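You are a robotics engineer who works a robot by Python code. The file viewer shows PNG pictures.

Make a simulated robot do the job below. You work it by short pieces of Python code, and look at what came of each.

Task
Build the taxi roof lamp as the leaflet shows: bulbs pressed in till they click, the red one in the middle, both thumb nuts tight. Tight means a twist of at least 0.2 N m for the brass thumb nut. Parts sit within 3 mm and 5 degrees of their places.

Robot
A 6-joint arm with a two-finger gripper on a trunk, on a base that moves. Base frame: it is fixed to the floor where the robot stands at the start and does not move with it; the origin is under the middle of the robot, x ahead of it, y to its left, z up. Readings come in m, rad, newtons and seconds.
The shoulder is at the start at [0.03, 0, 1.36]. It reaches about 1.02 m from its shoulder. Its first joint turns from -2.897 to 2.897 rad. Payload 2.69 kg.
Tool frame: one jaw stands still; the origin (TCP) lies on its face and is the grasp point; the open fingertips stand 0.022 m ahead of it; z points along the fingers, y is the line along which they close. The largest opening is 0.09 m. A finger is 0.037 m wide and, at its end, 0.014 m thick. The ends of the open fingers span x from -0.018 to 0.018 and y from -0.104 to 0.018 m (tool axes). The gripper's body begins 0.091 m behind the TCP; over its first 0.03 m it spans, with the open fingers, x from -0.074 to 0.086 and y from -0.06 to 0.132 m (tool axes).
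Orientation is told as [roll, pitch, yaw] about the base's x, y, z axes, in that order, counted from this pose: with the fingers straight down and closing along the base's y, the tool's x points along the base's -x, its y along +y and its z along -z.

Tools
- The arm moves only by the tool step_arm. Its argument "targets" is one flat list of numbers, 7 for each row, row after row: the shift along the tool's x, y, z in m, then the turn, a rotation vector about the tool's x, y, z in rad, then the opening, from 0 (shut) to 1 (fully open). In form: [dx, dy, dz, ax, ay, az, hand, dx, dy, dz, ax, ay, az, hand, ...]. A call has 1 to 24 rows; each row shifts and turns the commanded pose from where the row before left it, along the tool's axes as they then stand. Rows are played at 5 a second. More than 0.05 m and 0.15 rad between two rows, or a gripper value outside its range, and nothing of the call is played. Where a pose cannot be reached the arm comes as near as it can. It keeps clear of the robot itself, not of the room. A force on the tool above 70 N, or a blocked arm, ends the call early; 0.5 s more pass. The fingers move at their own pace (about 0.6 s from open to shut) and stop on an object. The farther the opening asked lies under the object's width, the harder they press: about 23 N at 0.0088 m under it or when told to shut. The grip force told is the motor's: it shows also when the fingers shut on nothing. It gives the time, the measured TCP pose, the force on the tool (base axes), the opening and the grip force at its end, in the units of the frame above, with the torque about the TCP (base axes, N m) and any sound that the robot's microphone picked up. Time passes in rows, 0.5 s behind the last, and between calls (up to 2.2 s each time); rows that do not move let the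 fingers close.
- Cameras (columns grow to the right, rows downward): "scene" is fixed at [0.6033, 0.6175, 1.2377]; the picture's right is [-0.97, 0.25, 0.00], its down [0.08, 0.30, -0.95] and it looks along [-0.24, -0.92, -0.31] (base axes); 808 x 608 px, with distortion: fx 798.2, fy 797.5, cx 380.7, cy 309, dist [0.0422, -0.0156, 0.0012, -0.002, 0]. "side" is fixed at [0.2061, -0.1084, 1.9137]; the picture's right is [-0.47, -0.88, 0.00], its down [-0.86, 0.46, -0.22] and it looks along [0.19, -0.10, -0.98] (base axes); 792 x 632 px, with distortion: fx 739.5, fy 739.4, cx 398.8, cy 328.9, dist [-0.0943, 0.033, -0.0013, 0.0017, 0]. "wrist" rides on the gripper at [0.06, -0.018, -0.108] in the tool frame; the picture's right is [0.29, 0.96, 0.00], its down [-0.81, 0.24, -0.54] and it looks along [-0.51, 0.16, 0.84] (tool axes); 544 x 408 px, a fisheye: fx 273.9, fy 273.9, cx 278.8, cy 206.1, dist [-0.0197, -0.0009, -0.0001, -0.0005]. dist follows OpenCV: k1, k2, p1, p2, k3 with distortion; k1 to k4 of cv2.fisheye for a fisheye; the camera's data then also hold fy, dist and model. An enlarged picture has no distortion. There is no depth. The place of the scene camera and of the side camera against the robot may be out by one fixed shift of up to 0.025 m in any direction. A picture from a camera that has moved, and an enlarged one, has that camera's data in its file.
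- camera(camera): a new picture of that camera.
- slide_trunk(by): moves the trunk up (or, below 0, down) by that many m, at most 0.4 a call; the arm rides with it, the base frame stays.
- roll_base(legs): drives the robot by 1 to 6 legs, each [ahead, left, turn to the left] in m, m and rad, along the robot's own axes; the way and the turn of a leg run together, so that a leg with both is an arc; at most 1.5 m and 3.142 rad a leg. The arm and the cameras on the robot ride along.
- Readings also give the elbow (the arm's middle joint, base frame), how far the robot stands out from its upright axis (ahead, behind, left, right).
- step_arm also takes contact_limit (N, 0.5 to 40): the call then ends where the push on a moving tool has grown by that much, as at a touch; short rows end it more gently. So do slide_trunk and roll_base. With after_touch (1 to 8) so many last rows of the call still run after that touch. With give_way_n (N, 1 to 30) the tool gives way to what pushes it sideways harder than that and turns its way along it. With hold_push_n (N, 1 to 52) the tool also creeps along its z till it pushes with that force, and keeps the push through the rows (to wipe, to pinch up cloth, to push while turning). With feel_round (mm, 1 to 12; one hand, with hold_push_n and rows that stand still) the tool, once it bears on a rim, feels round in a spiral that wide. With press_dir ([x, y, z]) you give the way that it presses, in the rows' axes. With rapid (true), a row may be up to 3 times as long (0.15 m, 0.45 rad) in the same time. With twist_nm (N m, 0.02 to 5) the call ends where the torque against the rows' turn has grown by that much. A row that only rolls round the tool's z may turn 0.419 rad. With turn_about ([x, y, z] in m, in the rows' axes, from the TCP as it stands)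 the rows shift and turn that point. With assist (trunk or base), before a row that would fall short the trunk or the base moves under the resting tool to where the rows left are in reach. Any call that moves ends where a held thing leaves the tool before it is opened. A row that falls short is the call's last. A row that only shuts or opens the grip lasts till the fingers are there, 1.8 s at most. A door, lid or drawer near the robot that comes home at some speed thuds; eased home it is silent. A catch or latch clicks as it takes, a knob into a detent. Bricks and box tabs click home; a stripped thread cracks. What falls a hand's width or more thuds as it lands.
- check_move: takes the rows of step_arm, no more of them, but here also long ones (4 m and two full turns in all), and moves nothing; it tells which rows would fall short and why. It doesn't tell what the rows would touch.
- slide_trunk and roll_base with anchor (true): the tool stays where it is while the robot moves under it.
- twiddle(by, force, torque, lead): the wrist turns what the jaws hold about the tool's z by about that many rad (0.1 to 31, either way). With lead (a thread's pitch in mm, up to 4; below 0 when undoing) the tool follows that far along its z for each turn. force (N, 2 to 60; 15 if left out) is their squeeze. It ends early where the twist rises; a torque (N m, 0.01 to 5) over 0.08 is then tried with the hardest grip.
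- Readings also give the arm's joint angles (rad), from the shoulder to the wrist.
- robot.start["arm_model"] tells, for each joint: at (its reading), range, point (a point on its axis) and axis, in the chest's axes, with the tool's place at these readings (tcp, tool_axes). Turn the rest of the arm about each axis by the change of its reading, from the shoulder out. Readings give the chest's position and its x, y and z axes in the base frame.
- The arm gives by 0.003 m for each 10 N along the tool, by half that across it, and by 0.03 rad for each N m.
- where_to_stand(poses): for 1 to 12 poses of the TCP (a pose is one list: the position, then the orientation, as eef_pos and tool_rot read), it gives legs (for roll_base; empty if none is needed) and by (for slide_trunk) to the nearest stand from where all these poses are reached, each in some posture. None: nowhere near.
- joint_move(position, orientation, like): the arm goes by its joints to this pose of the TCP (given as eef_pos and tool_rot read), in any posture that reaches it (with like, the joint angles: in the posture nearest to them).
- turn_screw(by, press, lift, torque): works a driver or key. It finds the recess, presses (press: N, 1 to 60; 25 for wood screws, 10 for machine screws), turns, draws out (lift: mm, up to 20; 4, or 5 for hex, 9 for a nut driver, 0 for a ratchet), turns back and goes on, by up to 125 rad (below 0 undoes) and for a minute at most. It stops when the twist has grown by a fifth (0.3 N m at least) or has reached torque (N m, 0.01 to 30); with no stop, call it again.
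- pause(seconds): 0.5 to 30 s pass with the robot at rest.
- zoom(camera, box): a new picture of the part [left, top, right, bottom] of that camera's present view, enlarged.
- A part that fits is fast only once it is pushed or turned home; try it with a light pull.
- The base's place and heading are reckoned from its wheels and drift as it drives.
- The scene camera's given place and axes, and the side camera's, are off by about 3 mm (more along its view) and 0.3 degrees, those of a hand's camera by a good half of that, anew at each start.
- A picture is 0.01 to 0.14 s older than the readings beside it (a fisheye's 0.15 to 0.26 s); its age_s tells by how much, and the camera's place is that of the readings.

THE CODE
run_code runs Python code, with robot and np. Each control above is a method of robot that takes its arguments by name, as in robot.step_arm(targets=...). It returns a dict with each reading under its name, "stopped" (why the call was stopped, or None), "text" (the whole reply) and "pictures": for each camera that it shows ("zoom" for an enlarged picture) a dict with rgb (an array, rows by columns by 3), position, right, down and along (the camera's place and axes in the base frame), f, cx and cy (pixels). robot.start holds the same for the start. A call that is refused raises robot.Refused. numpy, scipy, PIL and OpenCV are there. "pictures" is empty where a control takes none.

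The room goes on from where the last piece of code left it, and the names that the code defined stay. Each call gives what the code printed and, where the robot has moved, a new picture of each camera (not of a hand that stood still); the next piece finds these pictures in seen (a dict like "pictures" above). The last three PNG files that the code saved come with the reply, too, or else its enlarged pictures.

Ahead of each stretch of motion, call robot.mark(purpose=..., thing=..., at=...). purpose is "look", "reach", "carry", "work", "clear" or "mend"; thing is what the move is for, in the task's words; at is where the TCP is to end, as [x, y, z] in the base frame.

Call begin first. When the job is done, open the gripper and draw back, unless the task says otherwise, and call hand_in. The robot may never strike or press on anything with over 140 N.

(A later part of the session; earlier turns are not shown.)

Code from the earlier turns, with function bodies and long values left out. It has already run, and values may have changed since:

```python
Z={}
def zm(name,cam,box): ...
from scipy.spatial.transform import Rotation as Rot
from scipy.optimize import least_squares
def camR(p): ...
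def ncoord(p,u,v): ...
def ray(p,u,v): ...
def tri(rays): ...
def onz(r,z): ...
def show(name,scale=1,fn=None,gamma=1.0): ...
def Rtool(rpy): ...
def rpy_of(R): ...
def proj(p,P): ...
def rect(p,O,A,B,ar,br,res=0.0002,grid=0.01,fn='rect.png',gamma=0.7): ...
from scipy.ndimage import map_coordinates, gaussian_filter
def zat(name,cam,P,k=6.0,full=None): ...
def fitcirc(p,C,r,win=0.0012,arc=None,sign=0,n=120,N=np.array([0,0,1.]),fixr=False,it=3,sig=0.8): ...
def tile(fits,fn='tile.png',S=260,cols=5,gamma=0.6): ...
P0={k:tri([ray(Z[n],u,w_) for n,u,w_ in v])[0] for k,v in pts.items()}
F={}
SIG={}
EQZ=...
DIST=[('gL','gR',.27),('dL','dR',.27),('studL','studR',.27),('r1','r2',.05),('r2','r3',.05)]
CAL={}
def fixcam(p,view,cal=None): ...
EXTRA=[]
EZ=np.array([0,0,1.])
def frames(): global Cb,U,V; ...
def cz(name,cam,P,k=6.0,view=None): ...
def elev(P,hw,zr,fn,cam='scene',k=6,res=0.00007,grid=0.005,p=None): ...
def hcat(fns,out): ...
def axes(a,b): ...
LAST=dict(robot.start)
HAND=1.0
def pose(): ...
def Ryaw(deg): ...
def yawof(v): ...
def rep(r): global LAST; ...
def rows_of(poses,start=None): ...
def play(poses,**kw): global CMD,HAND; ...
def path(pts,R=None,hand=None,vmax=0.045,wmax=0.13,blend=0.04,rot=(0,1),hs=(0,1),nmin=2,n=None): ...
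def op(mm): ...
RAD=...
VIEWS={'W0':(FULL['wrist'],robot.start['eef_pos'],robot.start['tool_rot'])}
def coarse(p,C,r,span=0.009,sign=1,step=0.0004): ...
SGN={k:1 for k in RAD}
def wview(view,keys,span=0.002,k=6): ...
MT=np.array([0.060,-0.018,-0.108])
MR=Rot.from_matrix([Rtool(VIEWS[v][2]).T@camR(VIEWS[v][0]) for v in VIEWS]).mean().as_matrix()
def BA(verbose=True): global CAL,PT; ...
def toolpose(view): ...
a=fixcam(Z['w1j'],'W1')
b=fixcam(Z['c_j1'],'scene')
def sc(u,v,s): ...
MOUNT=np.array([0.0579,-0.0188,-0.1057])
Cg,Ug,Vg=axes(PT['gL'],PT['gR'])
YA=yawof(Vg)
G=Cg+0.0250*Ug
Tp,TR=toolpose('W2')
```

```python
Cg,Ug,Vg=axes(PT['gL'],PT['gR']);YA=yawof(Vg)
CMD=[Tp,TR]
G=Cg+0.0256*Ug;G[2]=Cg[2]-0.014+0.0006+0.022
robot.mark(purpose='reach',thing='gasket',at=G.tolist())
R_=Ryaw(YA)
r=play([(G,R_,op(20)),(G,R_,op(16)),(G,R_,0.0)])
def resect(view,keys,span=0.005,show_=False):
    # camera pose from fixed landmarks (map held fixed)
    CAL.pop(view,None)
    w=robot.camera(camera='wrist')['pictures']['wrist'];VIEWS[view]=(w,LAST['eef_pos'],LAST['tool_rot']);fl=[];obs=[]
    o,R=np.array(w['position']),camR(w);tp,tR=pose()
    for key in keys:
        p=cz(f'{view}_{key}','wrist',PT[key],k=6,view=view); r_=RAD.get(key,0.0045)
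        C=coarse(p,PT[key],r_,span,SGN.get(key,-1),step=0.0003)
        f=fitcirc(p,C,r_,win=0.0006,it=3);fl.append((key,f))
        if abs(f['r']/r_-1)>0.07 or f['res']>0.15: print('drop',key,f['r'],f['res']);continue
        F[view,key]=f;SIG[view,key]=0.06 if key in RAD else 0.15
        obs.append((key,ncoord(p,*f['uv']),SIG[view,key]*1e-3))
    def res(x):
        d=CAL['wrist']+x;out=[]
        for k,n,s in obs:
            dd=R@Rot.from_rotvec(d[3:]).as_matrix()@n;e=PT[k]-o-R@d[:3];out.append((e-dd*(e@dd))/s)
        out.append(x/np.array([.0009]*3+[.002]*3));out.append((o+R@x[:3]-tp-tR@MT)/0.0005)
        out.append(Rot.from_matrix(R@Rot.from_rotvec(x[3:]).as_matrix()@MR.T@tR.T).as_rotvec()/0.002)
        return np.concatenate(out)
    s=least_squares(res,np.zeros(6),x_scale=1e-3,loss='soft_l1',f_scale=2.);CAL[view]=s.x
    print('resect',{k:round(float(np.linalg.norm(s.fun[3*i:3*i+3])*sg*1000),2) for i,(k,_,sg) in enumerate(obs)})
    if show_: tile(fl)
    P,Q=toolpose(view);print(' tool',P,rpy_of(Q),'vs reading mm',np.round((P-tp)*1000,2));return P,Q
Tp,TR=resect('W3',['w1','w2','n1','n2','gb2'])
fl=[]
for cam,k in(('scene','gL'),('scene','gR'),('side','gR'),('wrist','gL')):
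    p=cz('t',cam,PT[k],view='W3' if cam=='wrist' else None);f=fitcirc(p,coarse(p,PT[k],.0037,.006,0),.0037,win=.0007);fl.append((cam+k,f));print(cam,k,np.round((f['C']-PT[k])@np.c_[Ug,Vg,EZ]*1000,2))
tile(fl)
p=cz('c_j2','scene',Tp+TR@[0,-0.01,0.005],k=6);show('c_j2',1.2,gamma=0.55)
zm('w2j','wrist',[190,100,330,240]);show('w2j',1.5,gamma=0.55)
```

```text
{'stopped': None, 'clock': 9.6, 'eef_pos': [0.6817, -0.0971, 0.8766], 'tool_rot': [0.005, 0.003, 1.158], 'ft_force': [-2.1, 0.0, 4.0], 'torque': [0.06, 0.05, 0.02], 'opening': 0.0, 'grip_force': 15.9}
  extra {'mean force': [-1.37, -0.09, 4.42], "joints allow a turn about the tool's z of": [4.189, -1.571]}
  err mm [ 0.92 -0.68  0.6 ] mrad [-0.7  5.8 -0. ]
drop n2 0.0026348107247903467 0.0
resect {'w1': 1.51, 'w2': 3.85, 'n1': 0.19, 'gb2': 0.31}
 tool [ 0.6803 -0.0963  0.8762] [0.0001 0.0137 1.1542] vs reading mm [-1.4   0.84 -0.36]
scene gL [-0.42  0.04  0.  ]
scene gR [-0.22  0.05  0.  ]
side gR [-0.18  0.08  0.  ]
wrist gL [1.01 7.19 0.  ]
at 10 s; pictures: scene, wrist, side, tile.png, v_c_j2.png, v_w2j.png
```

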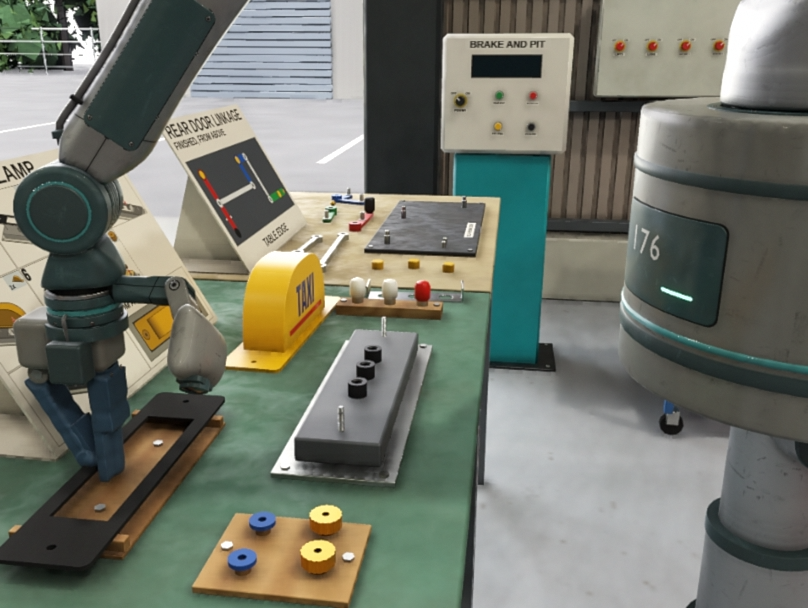

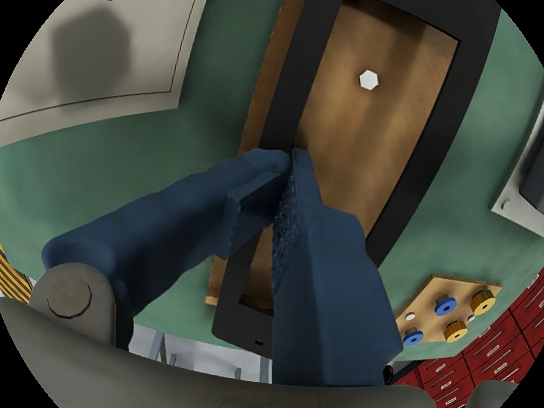

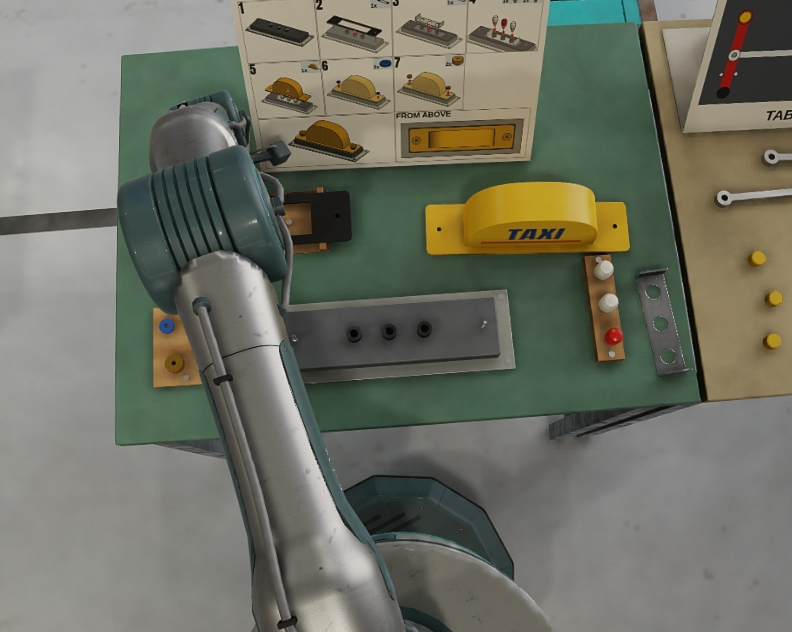

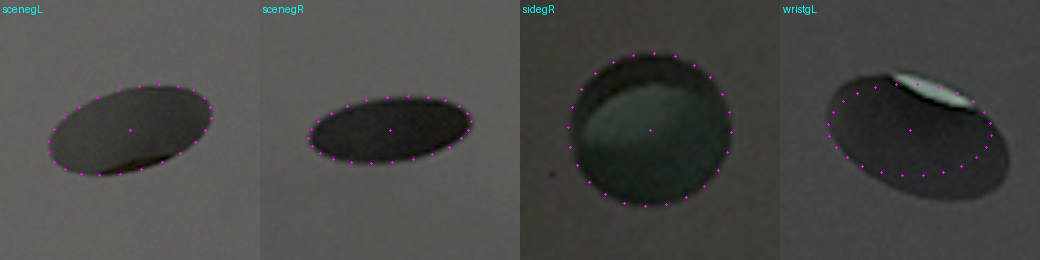

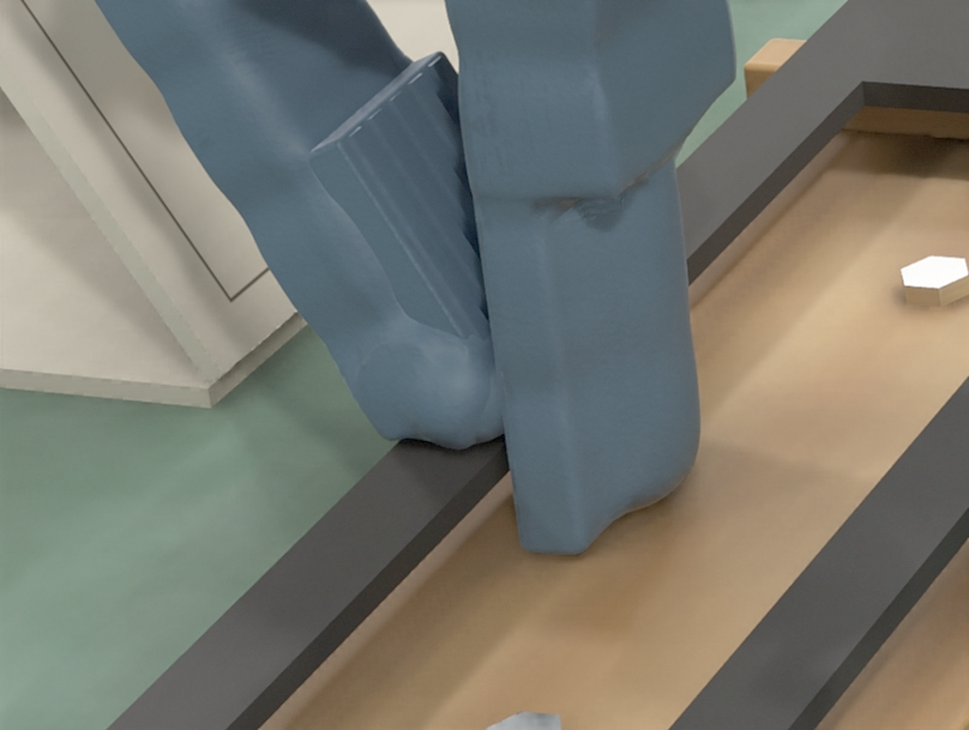

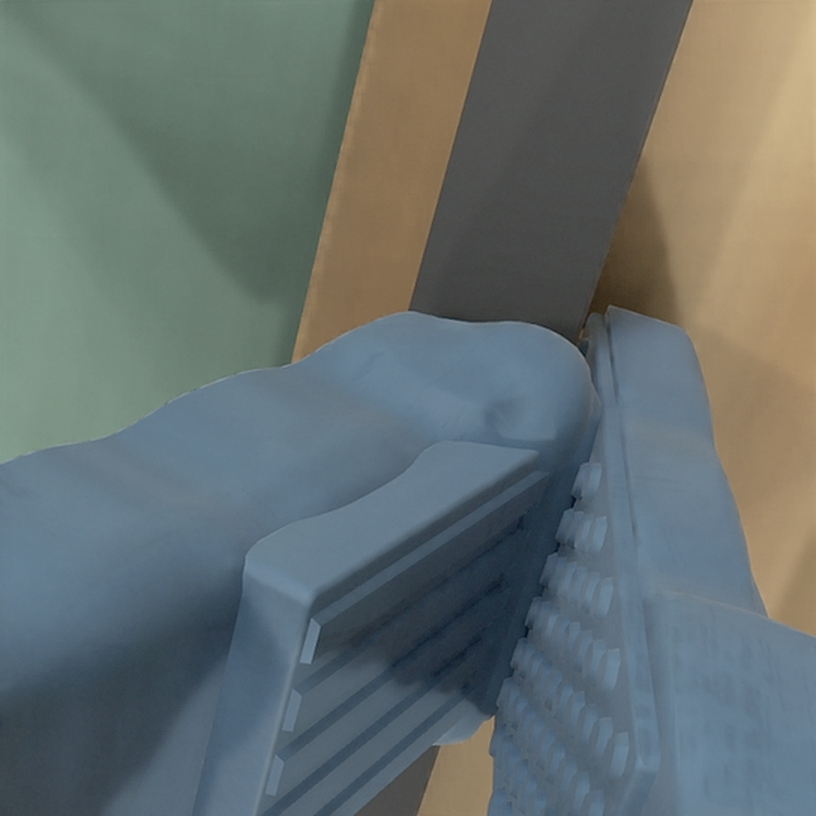

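```python
for k in [k for k in F if k[0]=='W3']: F.pop(k)
Tp,TR=resect('W3',['w1','w2','n1','n2','gb2'])
def intool(p):
    q=dict(p);q['position']=MT+MR@CAL['wrist'][:3];R=MR@Rot.from_rotvec(CAL['wrist'][3:]).as_matrix();q['right'],q['down'],q['along']=R.T;return q
EX,EY=np.array([1.,0,0]),np.array([0,1.,0])
zm('w3j','wrist',[185,125,335,275])
rect(intool(Z['w3j']),0.013*EX,EY,EZ,(-0.045,0.015),(-0.045,0.03),res=0.0001,grid=0.005,fn='a.png',gamma=0.5)
rect(intool(Z['w1j']),0.013*EX,EY,EZ,(-0.06,-0.015),(-0.045,0.03),res=0.0001,grid=0.005,fn='b.png',gamma=0.5)
hcat(['a.png','b.png'],'e1.png')
rect(intool(Z['w0d']),0.013*EX,EY,EZ,(-0.12,-0.025),(-0.095,0.02),res=0.00012,grid=0.005,fn='e2.png',gamma=0.5)
p=cz('c_j3','scene',Tp+TR@[0,-0.02,-0.035],k=4)
_=rect(p,Tp+TR@[-0.0165,0,0],TR[:,1],TR[:,2],(-0.065,0.025),(-0.1,0.03),res=0.00012,grid=0.005,fn='e3.png',gamma=0.5)
```

```text
drop w1 0.0031533303586883253 0.047656404649891584
drop w2 0.0031027992265556963 0.0
drop n2 0.0026374144427869853 0.0
resect {'n1': 0.04, 'gb2': 0.42}
 tool [ 0.6798 -0.0962  0.8746] [0.0018 0.0059 1.1528] vs reading mm [-1.93  0.86 -2.02]
at 10 s; pictures: e1.png, e2.png, e3.png
```

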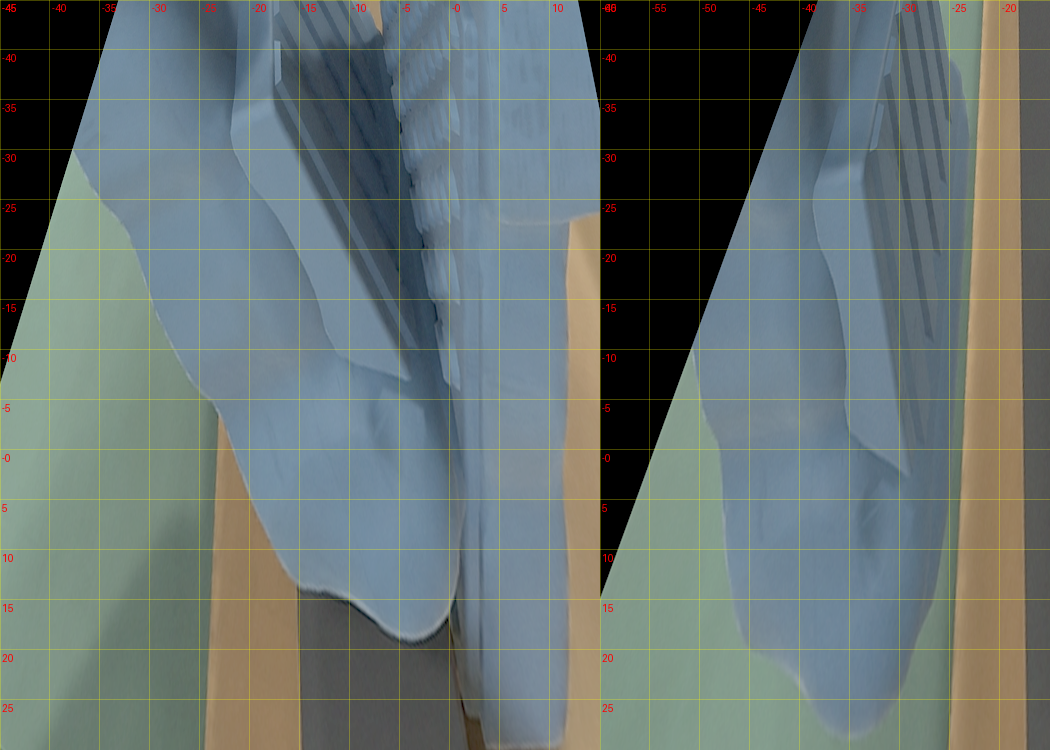

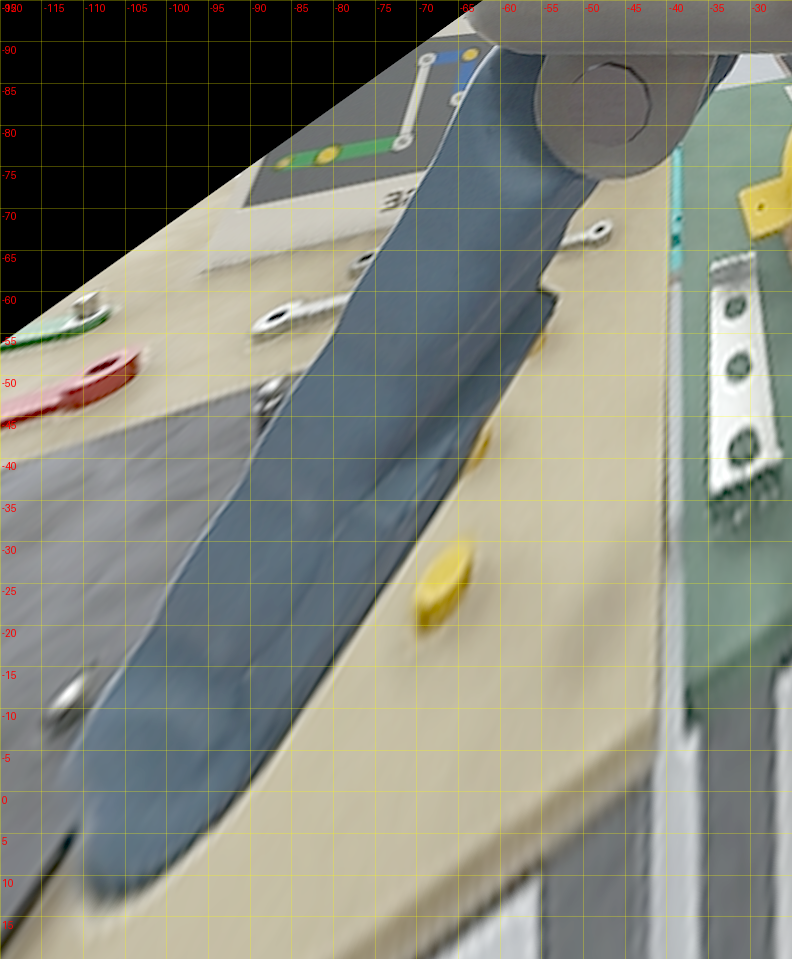

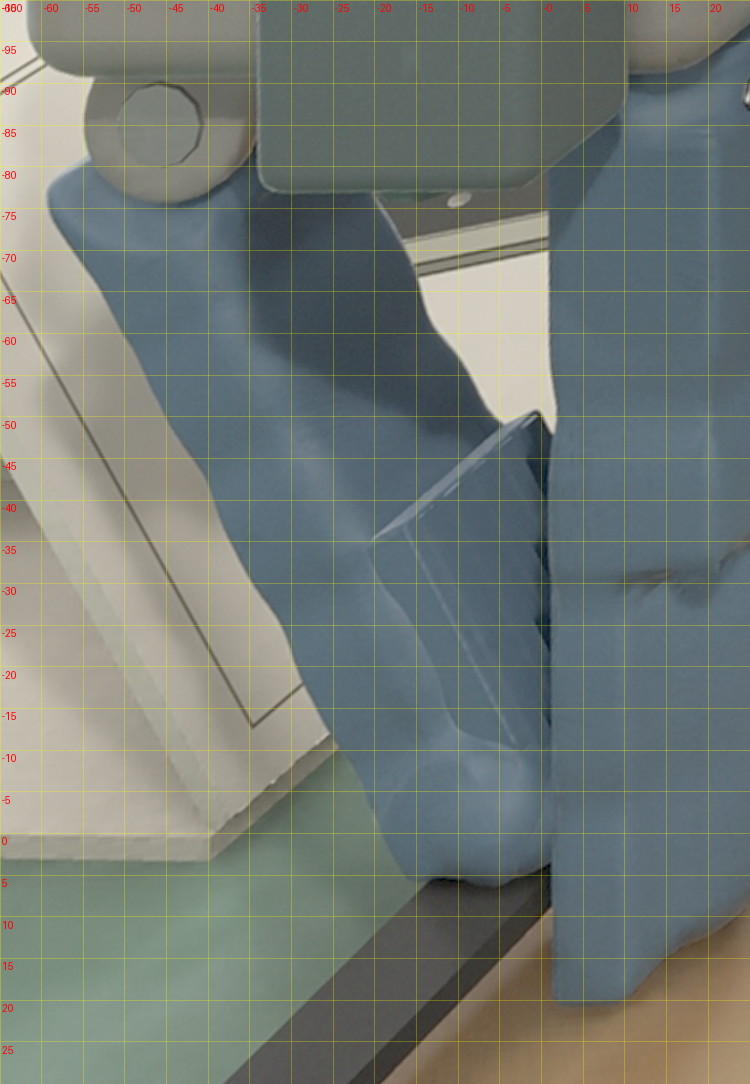

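```python
for k in [k for k in F if k[0]=='W3']: F.pop(k)
Tp,TR=resect('W3',['w1','w2','n1','n2','gb2'],span=0.012,show_=True)
w=VIEWS['W3'][0];print({k:v for k,v in w.items() if k!='rgb'});print({k:v for k,v in seen['wrist'].items() if k!='rgb'})
show(w['rgb'],1.5,fn='w.png')
```

```text
resect {'w1': 0.08, 'w2': 0.09, 'n1': 0.08, 'n2': 0.06, 'gb2': 0.16}
 tool [ 0.6806 -0.0965  0.879 ] [0.004  0.0002 1.158 ] vs reading mm [-1.1   0.63  2.42]
{'position': array([ 0.6728, -0.1594,  0.9836]), 'right': array([-0.9929,  0.1182,  0.006 ]), 'down': array([0.103 , 0.8383, 0.5355]), 'along': array([ 0.0582,  0.5323, -0.8446]), 'f': 273.9, 'cx': 278.8, 'cy': 206.1, 'fy': 273.9, 'dist': array([-0.0197, -0.0009, -0.0001, -0.0005]), 'model': 'fisheye', 'age_s': 0.204}
{'position': array([ 0.6728, -0.1594,  0.9836]), 'right': array([-0.9929,  0.1182,  0.006 ]), 'down': array([0.103 , 0.8383, 0.5355]), 'along': array([ 0.0582,  0.5323, -0.8446]), 'f': 273.9, 'cx': 278.8, 'cy': 206.1, 'fy': 273.9, 'dist': array([-0.0197, -0.0009, -0.0001, -0.0005]), 'model': 'fisheye', 'age_s': 0.204}
at 10 s; pictures: tile.png, w.png
```

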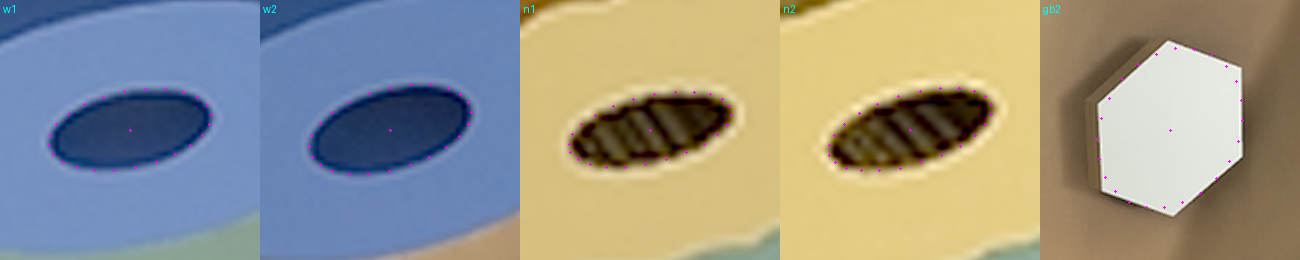

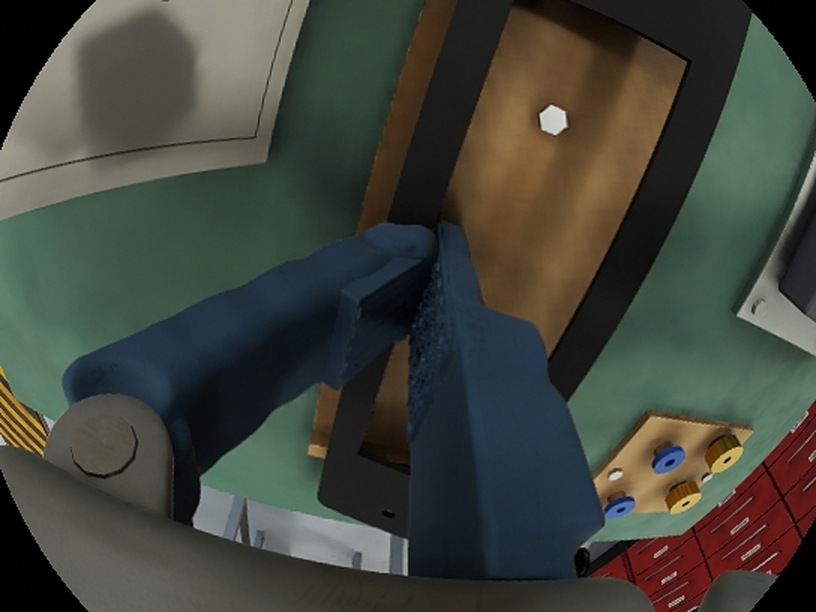

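```python
for k in [k for k in F if k[0]=='W3']: F.pop(k)
def Rt(yaw,tilt=0): 
    R=Ryaw(yaw)@Rot.from_rotvec([-np.radians(tilt),0,0]).as_matrix(); return R
R_=Rt(YA,12);print(R_[:,1]@EZ,R_[:,2]@Ug)
assert R_[2,1]>0
Cg=Cg-0.0003*Ug
G=Cg-0.0385*Ug+0.0135*EZ
p0=CMD[0]
robot.mark(purpose='mend',thing='gasket',at=G.tolist())
pl=path([p0+[0,0,0.038]-0.002*Ug,G+[0,0,0.035]-0.002*Ug,G],R=R_,hand=1.0,vmax=0.016,blend=0.02,rot=(0.15,0.75),hs=(0.15,0.6))
print(len(pl))
r=play(pl+[pl[-1]])
Tp,TR=resect('W4',['gb1','gb2','w1','w2','n2'],span=0.006,show_=True)
print(np.round((Tp-G)@np.c_[Ug,Vg,EZ]*1000,2))
p=cz('c_j2','scene',Cg+[0,0,0.01],k=5);show('c_j2',1.2,gamma=0.55)
```

```text
0.20791169081775931 -0.20791169081775934
11
{'stopped': None, 'clock': 12.2, 'eef_pos': [0.6224, -0.0704, 0.8804], 'tool_rot': [0.215, 0.002, 1.16], 'ft_force': [0.2, 0.5, 1.3], 'torque': [0.02, -0.01, 0.03], 'opening': 0.0899, 'grip_force': 0.0}
  extra {"joints allow a turn about the tool's z of": [4.363, -1.571]}
  err mm [ 0.61  0.18 -0.5 ] mrad [0.4 5.9 2. ]
resect {'gb1': 0.51, 'gb2': 0.41, 'w1': 4.82, 'w2': 0.14, 'n2': 0.19}
 tool [ 0.6214 -0.071   0.8814] [0.2168 0.0059 1.1598] vs reading mm [-0.98 -0.6   0.99]
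[-0.18 -0.53  0.49]
at 12 s; pictures: scene, wrist, side, tile.png, v_c_j2.png
```

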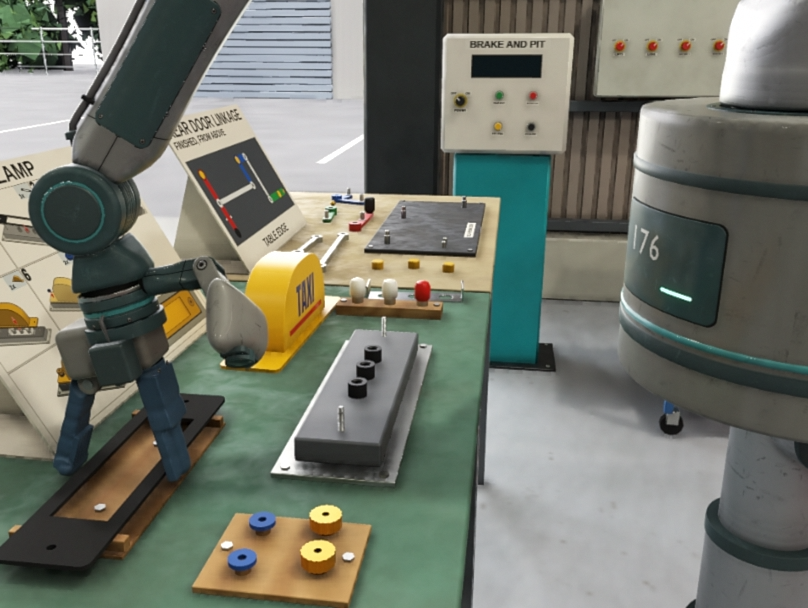

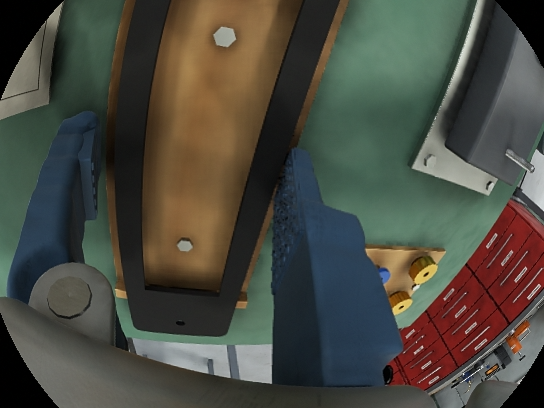

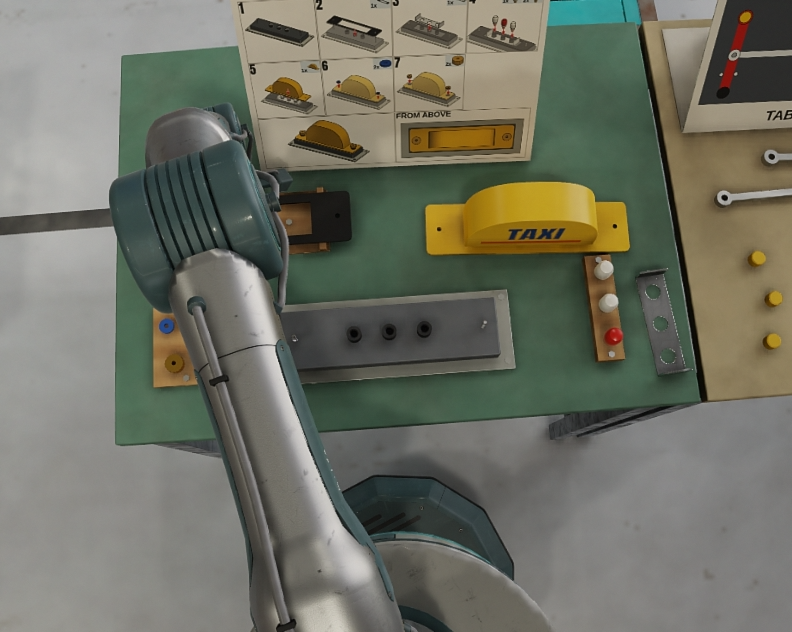

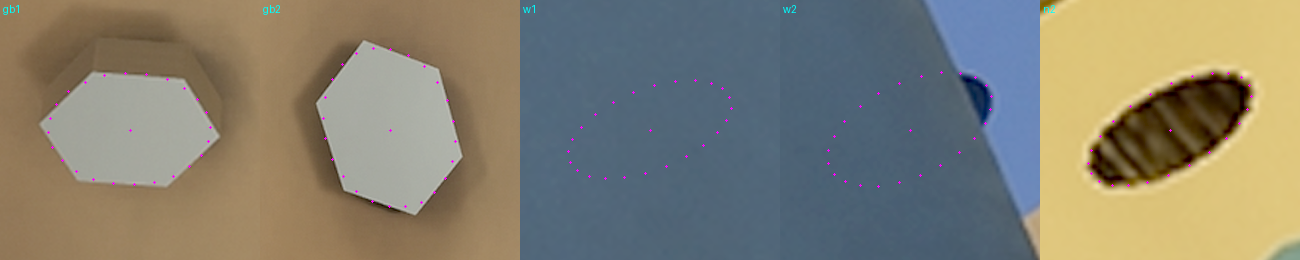

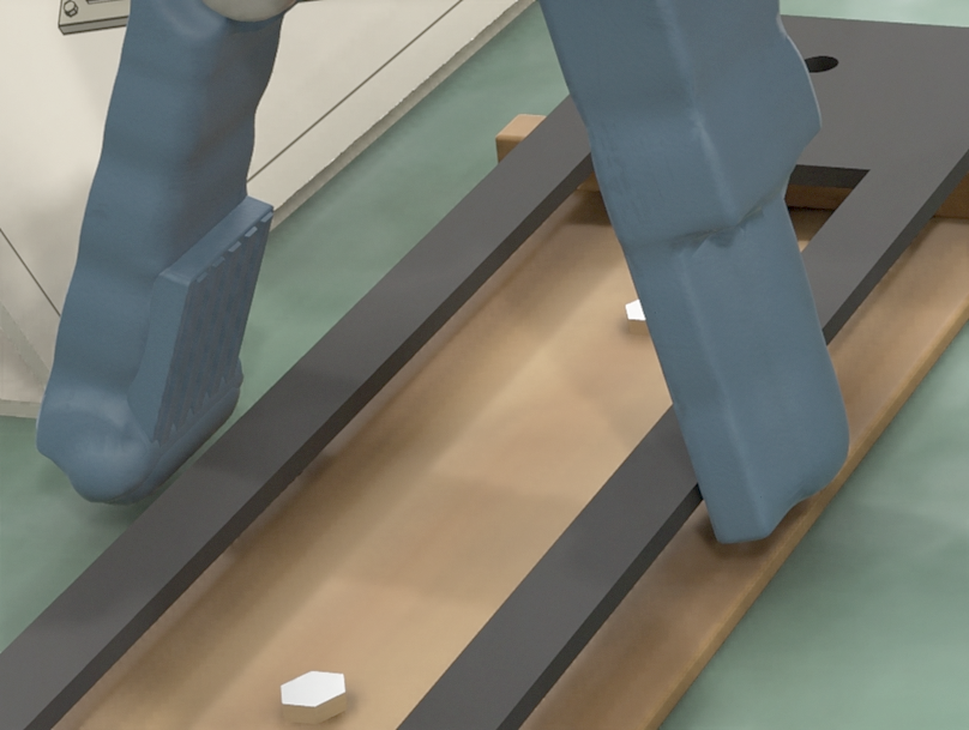

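```python
F.pop(('W4','w1'));F.pop(('W4','w2'))
robot.mark(purpose='reach',thing='gasket',at=G.tolist())
r=play([(G,R_,op(82)),(G,R_,op(78)),(G,R_,op(73)),(G,R_,op(73))])
Tp,TR=resect('W5',['gb1','gb2','n1','n2','studL'],span=0.005)
fl=[];ry={'gL':[],'gR':[]}
for cam,k in(('scene','gL'),('scene','gR'),('side','gR'),('wrist','gL')):
    p=cz('t',cam,PT[k],view='W5' if cam=='wrist' else None);f=fitcirc(p,coarse(p,PT[k],.0037,.009,0),.0037,win=.0007);fl.append((cam+k,f));ry[k].append(ray(p,*f['uv']))
for k in ry:
    P,e=tri(ry[k]);print(k,np.round((P-PT[k])@np.c_[Ug,Vg,EZ]*1000,2),round(e[0]*1000,2),np.round(TR.T@(P-Tp)*1000,2))
tile(fl)
p=cz('c_j2','scene',Cg+[0,0,0.01],k=5);show('c_j2',1.2,gamma=0.55)
```

```text
{'stopped': None, 'clock': 13.9, 'eef_pos': [0.6223, -0.0719, 0.8815], 'tool_rot': [0.205, 0.0, 1.158], 'ft_force': [1.7, -0.5, 1.0], 'torque': [-0.07, -0.12, 0.03], 'opening': 0.0789, 'grip_force': 14.0}
  extra {'mean force': [0.85, -0.27, 1.11], "joints allow a turn about the tool's z of": [4.363, -1.571]}
  err mm [ 0.51 -1.32  0.6 ] mrad [-1.8 -4.1 -0. ]
drop studL 0.0015400309343801743 0.07778298524607687
resect {'gb1': 0.01, 'gb2': 0.06, 'n1': 0.03, 'n2': 0.03}
 tool [ 0.6219 -0.0722  0.8817] [ 0.2057 -0.0003  1.1592] vs reading mm [-0.42 -0.28  0.17]
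gL [-1.88 -0.44  0.  ] 0.02 [-135.94  -38.52    6.59]
gR [-1.5  -0.33  0.1 ] 0.06 [133.96 -38.54   6.4 ]
at 14 s; pictures: scene, wrist, side, tile.png, v_c_j2.png
```

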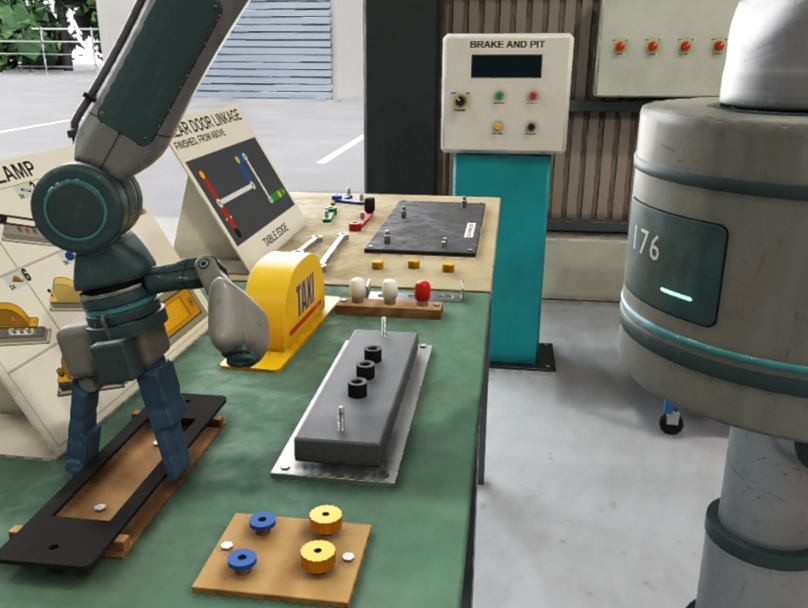

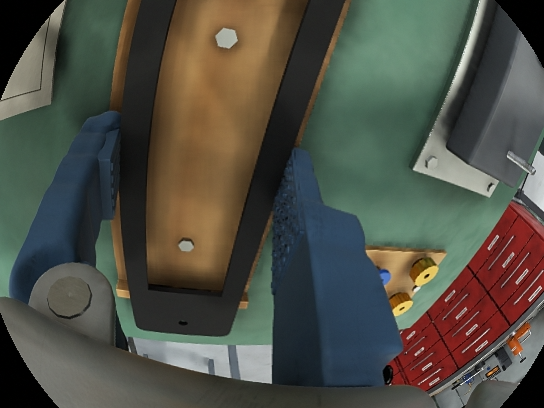

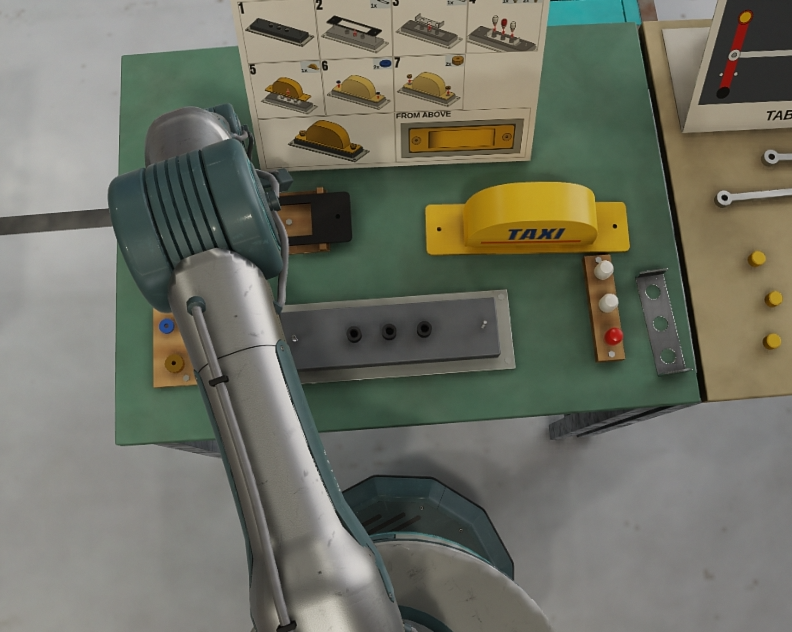

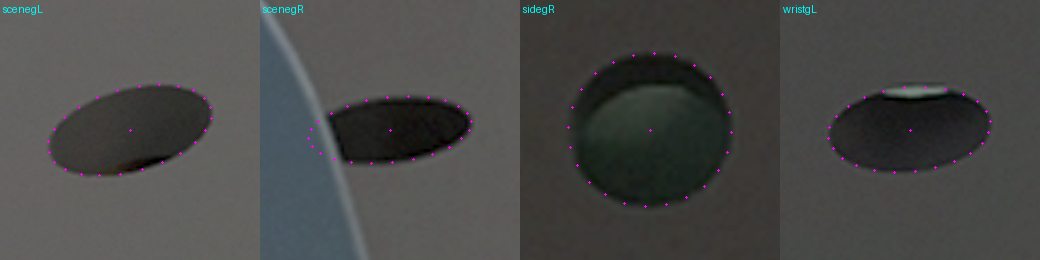

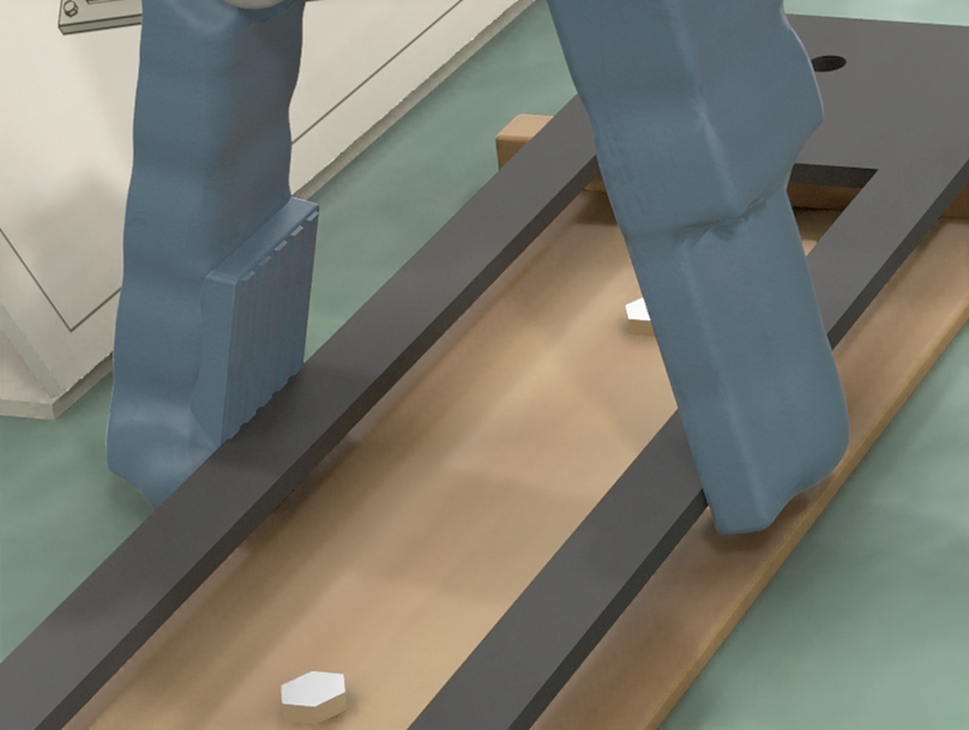

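```python
H={k:tri(ry[k])[0] for k in ry}; Ht={k:TR.T@(H[k]-Tp) for k in H}
Ch,Uh,Vh=axes(H['gL'],H['gR'])
dR=Rot.from_euler('z',yawof(V)-yawof(Vh),degrees=True).as_matrix()
tgtC=Cb+[0,0,0.010]
CMD=[Tp,TR]
G=tgtC+dR@(Tp-Ch);R_=dR@TR
robot.mark(purpose='carry',thing='gasket',at=(G-[0,0,0.026]).tolist())
pl=path([np.r_[Tp[:2],G[2]+0.03],G+[0,0,0.03],G],R=R_,vmax=0.028,blend=[(0.06,0.1),(0.1,0.028)])
print(len(pl))
r=play(pl+[pl[-1]])
Tp,TR=resect('W6',['sockL','sockM','sockR'],span=0.004)
def holes(Ht,view,camkeys,r_=.0037,span=0.008,sg=0):
    fl=[];ry={k:[] for k in Ht}
    for cam,k in camkeys:
        P=Tp+TR@Ht[k]
        p=cz('t',cam,P,view=view if cam=='wrist' else None);f=fitcirc(p,coarse(p,P,r_,span,sg),r_,win=.0007);fl.append((cam+k,f))
        ok=abs(f['r']/r_-1)<0.06 and f['res']<0.12
        print(cam,k,round(f['r']*2000,2),round(f['res'],3),ok)
        if ok: ry[k].append(ray(p,*f['uv']))
    tile(fl);return ry
ry=holes(Ht,'W6',[('scene','gL'),('side','gL'),('wrist','gL'),('scene','gR'),('side','gR')])
UVZ=np.c_[U,V,EZ]
for k in ry:
    if len(ry[k])>1:
        P,e=tri(ry[k]);H[k]=P;print(k,np.round((P-PT['stud'+k[-1]])@UVZ*1000,2),np.round(np.array(e)*1000,2),np.round(TR.T@(P-Tp)*1000,2))
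```

```text
16
{'stopped': None, 'clock': 17.6, 'eef_pos': [0.3706, -0.1783, 0.9328], 'tool_rot': [0.211, 0.0, 1.159], 'ft_force': [-0.2, 0.6, -1.4], 'torque': [0.02, -0.01, 0.01], 'opening': 0.0789, 'grip_force': 14.3}
  extra {"joints allow a turn about the tool's z of": [4.538, -1.396]}
  err mm [1.18 1.11 1.14] mrad [1.8 5.  1.4]
resect {'sockL': 0.03, 'sockM': 0.01, 'sockR': 0.04}
 tool [ 0.3703 -0.1794  0.933 ] [ 0.2111 -0.0004  1.158 ] vs reading mm [-0.25 -1.13  0.24]
scene gL 7.36 0.017 True
side gL 6.77 0.067 False
wrist gL 7.43 0.016 True
scene gR 7.26 0.034 True
side gR 7.42 0.014 True
gL [ 0.69  0.8  10.88] [0.01 0.01] [-136.4   -38.54    6.85]
gR [ 1.12  0.47 10.61] [0.01 0.01] [133.91 -38.94   6.93]
at 18 s; pictures: scene, wrist, side, tile.png
```

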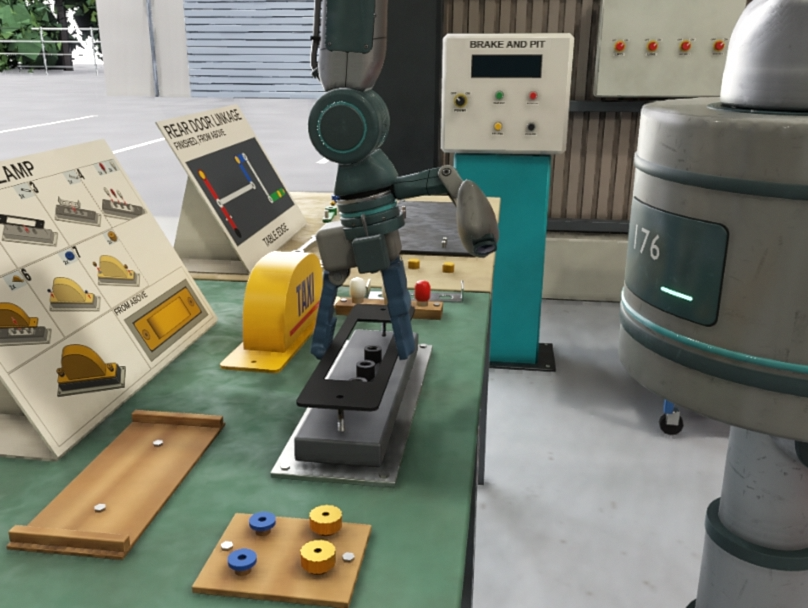

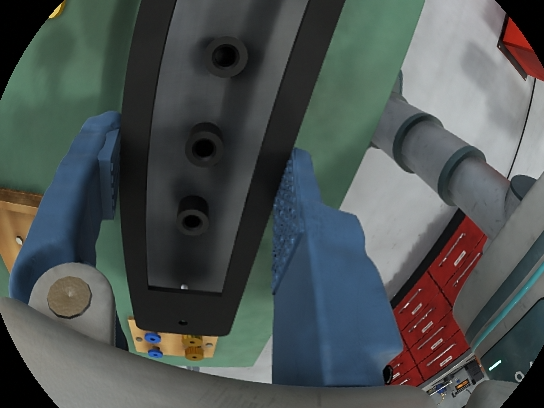

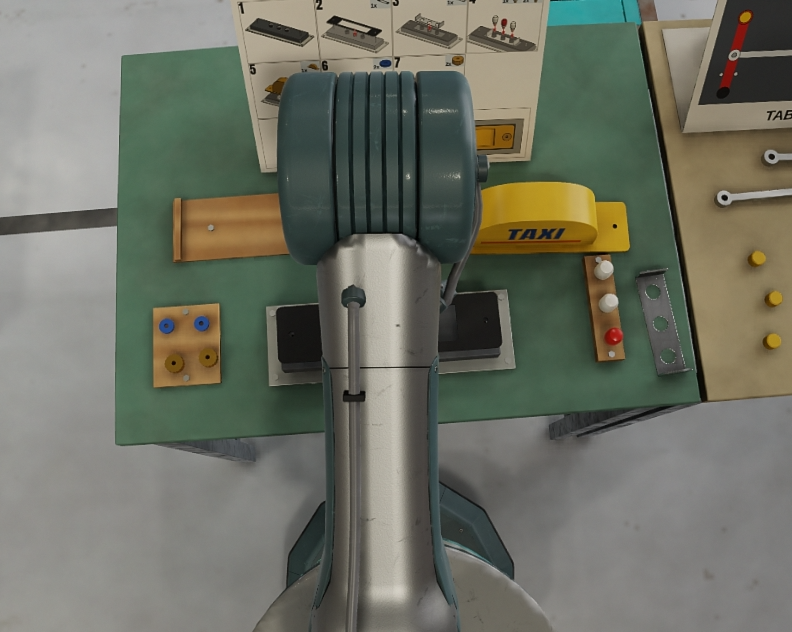

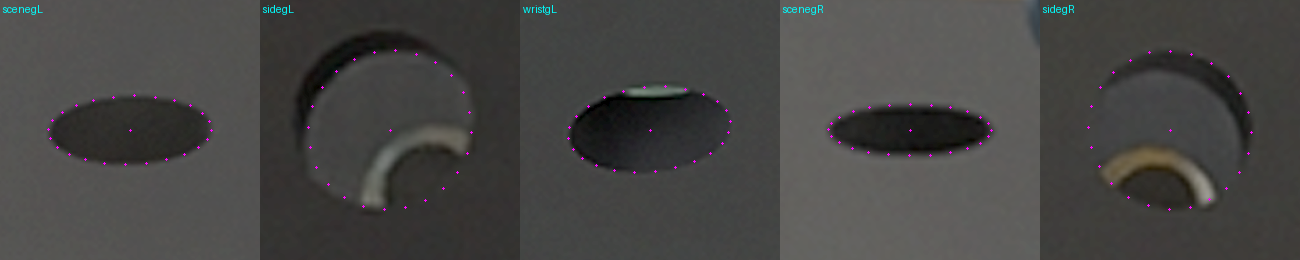

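```python
Ch,Uh,Vh=axes(H['gL'],H['gR'])
dR=Rot.from_euler('z',yawof(V)-yawof(Vh),degrees=True).as_matrix()
CMD=[Tp,TR]
G=Cb+dR@(Tp-Ch);R_=dR@TR
robot.mark(purpose='carry',thing='gasket',at=(G-[0,0,0.017]).tolist())
pl=[(G+[0,0,z/1000],R_,HAND) for z in (9,7,5,3,1,-2,-6,-10,-13,-15,-16.5,-17.5)]
r=play(pl,contact_limit=4)
Tp,TR=resect('W7',['sockL','sockM','sockR'],span=0.004)
Ht={k:np.array([s*135-1.1,-38.7,6.9])/1000 for k,s in(('gL',-1),('gR',1))}
for k in Ht: print(k,np.round((Tp+TR@Ht[k]-PT['stud'+k[-1]])@UVZ*1000,2))
zm('t','scene',[270,300,450,480]);show('t',1.2,gamma=0.6)
```

```text
{'stopped': "stopped in row 11: the force on the tool changed by as much as was asked; the commanded pose now lies on the row's line, as far along as the tool got", 'clock': 20.3, 'eef_pos': [0.3693, -0.1784, 0.9093], 'tool_rot': [0.209, -0.002, 1.161], 'ft_force': [0.4, -0.1, 0.5], 'torque': [-0.03, -0.03, -0.03], 'opening': 0.0789, 'grip_force': 14.0}
  extra {"joints allow a turn about the tool's z of": [4.538, -1.396], 'stopped in row 11': "the force on the tool changed by as much as was asked; the commanded pose now lies on the row's line, as far along as the tool got"}
clock: 20.3
eef_pos: [0.3693, -0.1784, 0.9093]
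tool_rot: [0.209, -0.002, 1.161]
ft_force: [0.4, -0.1, 0.5]
torque: [-0.03, -0.03, -0.03]
opening: 0.0789
grip_force: 14.0
joint angles: [0.478, 1.077, 0.0, 2.028, -0.052, 0.243, -1.587]
elbow: [0.3608, -0.1739, 1.5161]
joints allow a turn about the tool's z of: [4.538, -1.396]
trunk travel left (down, up): [-0.428, 0.112]
robot x, y, heading: [0.002, 0.0012, 0.004]
stands out: [0.477, 0.27, 0.27, 0.276]
chest position: [0.0031, -0.0012, 1.3592]
chest axes: [[1.0, 0.0, -0.0031], [0.0, 1.0, 0.0013], [0.0031, -0.0013, 1.0]]
stopped in row 11: the force on the tool changed by as much as was asked; the commanded pose now lies on the row's line, as far along as the tool got
  err mm [0. 0. 0.] mrad [0. 0. 0.]
resect {'sockL': 0.04, 'sockM': 0.03, 'sockR': 0.05}
 tool [ 0.3686 -0.1788  0.9096] [ 0.2091 -0.0019  1.1576] vs reading mm [-0.68 -0.42  0.28]
gL [ -0.92   0.36 -12.38]
gR [ -0.96   0.35 -12.89]
at 20 s; pictures: scene, wrist, side, v_t.png
```

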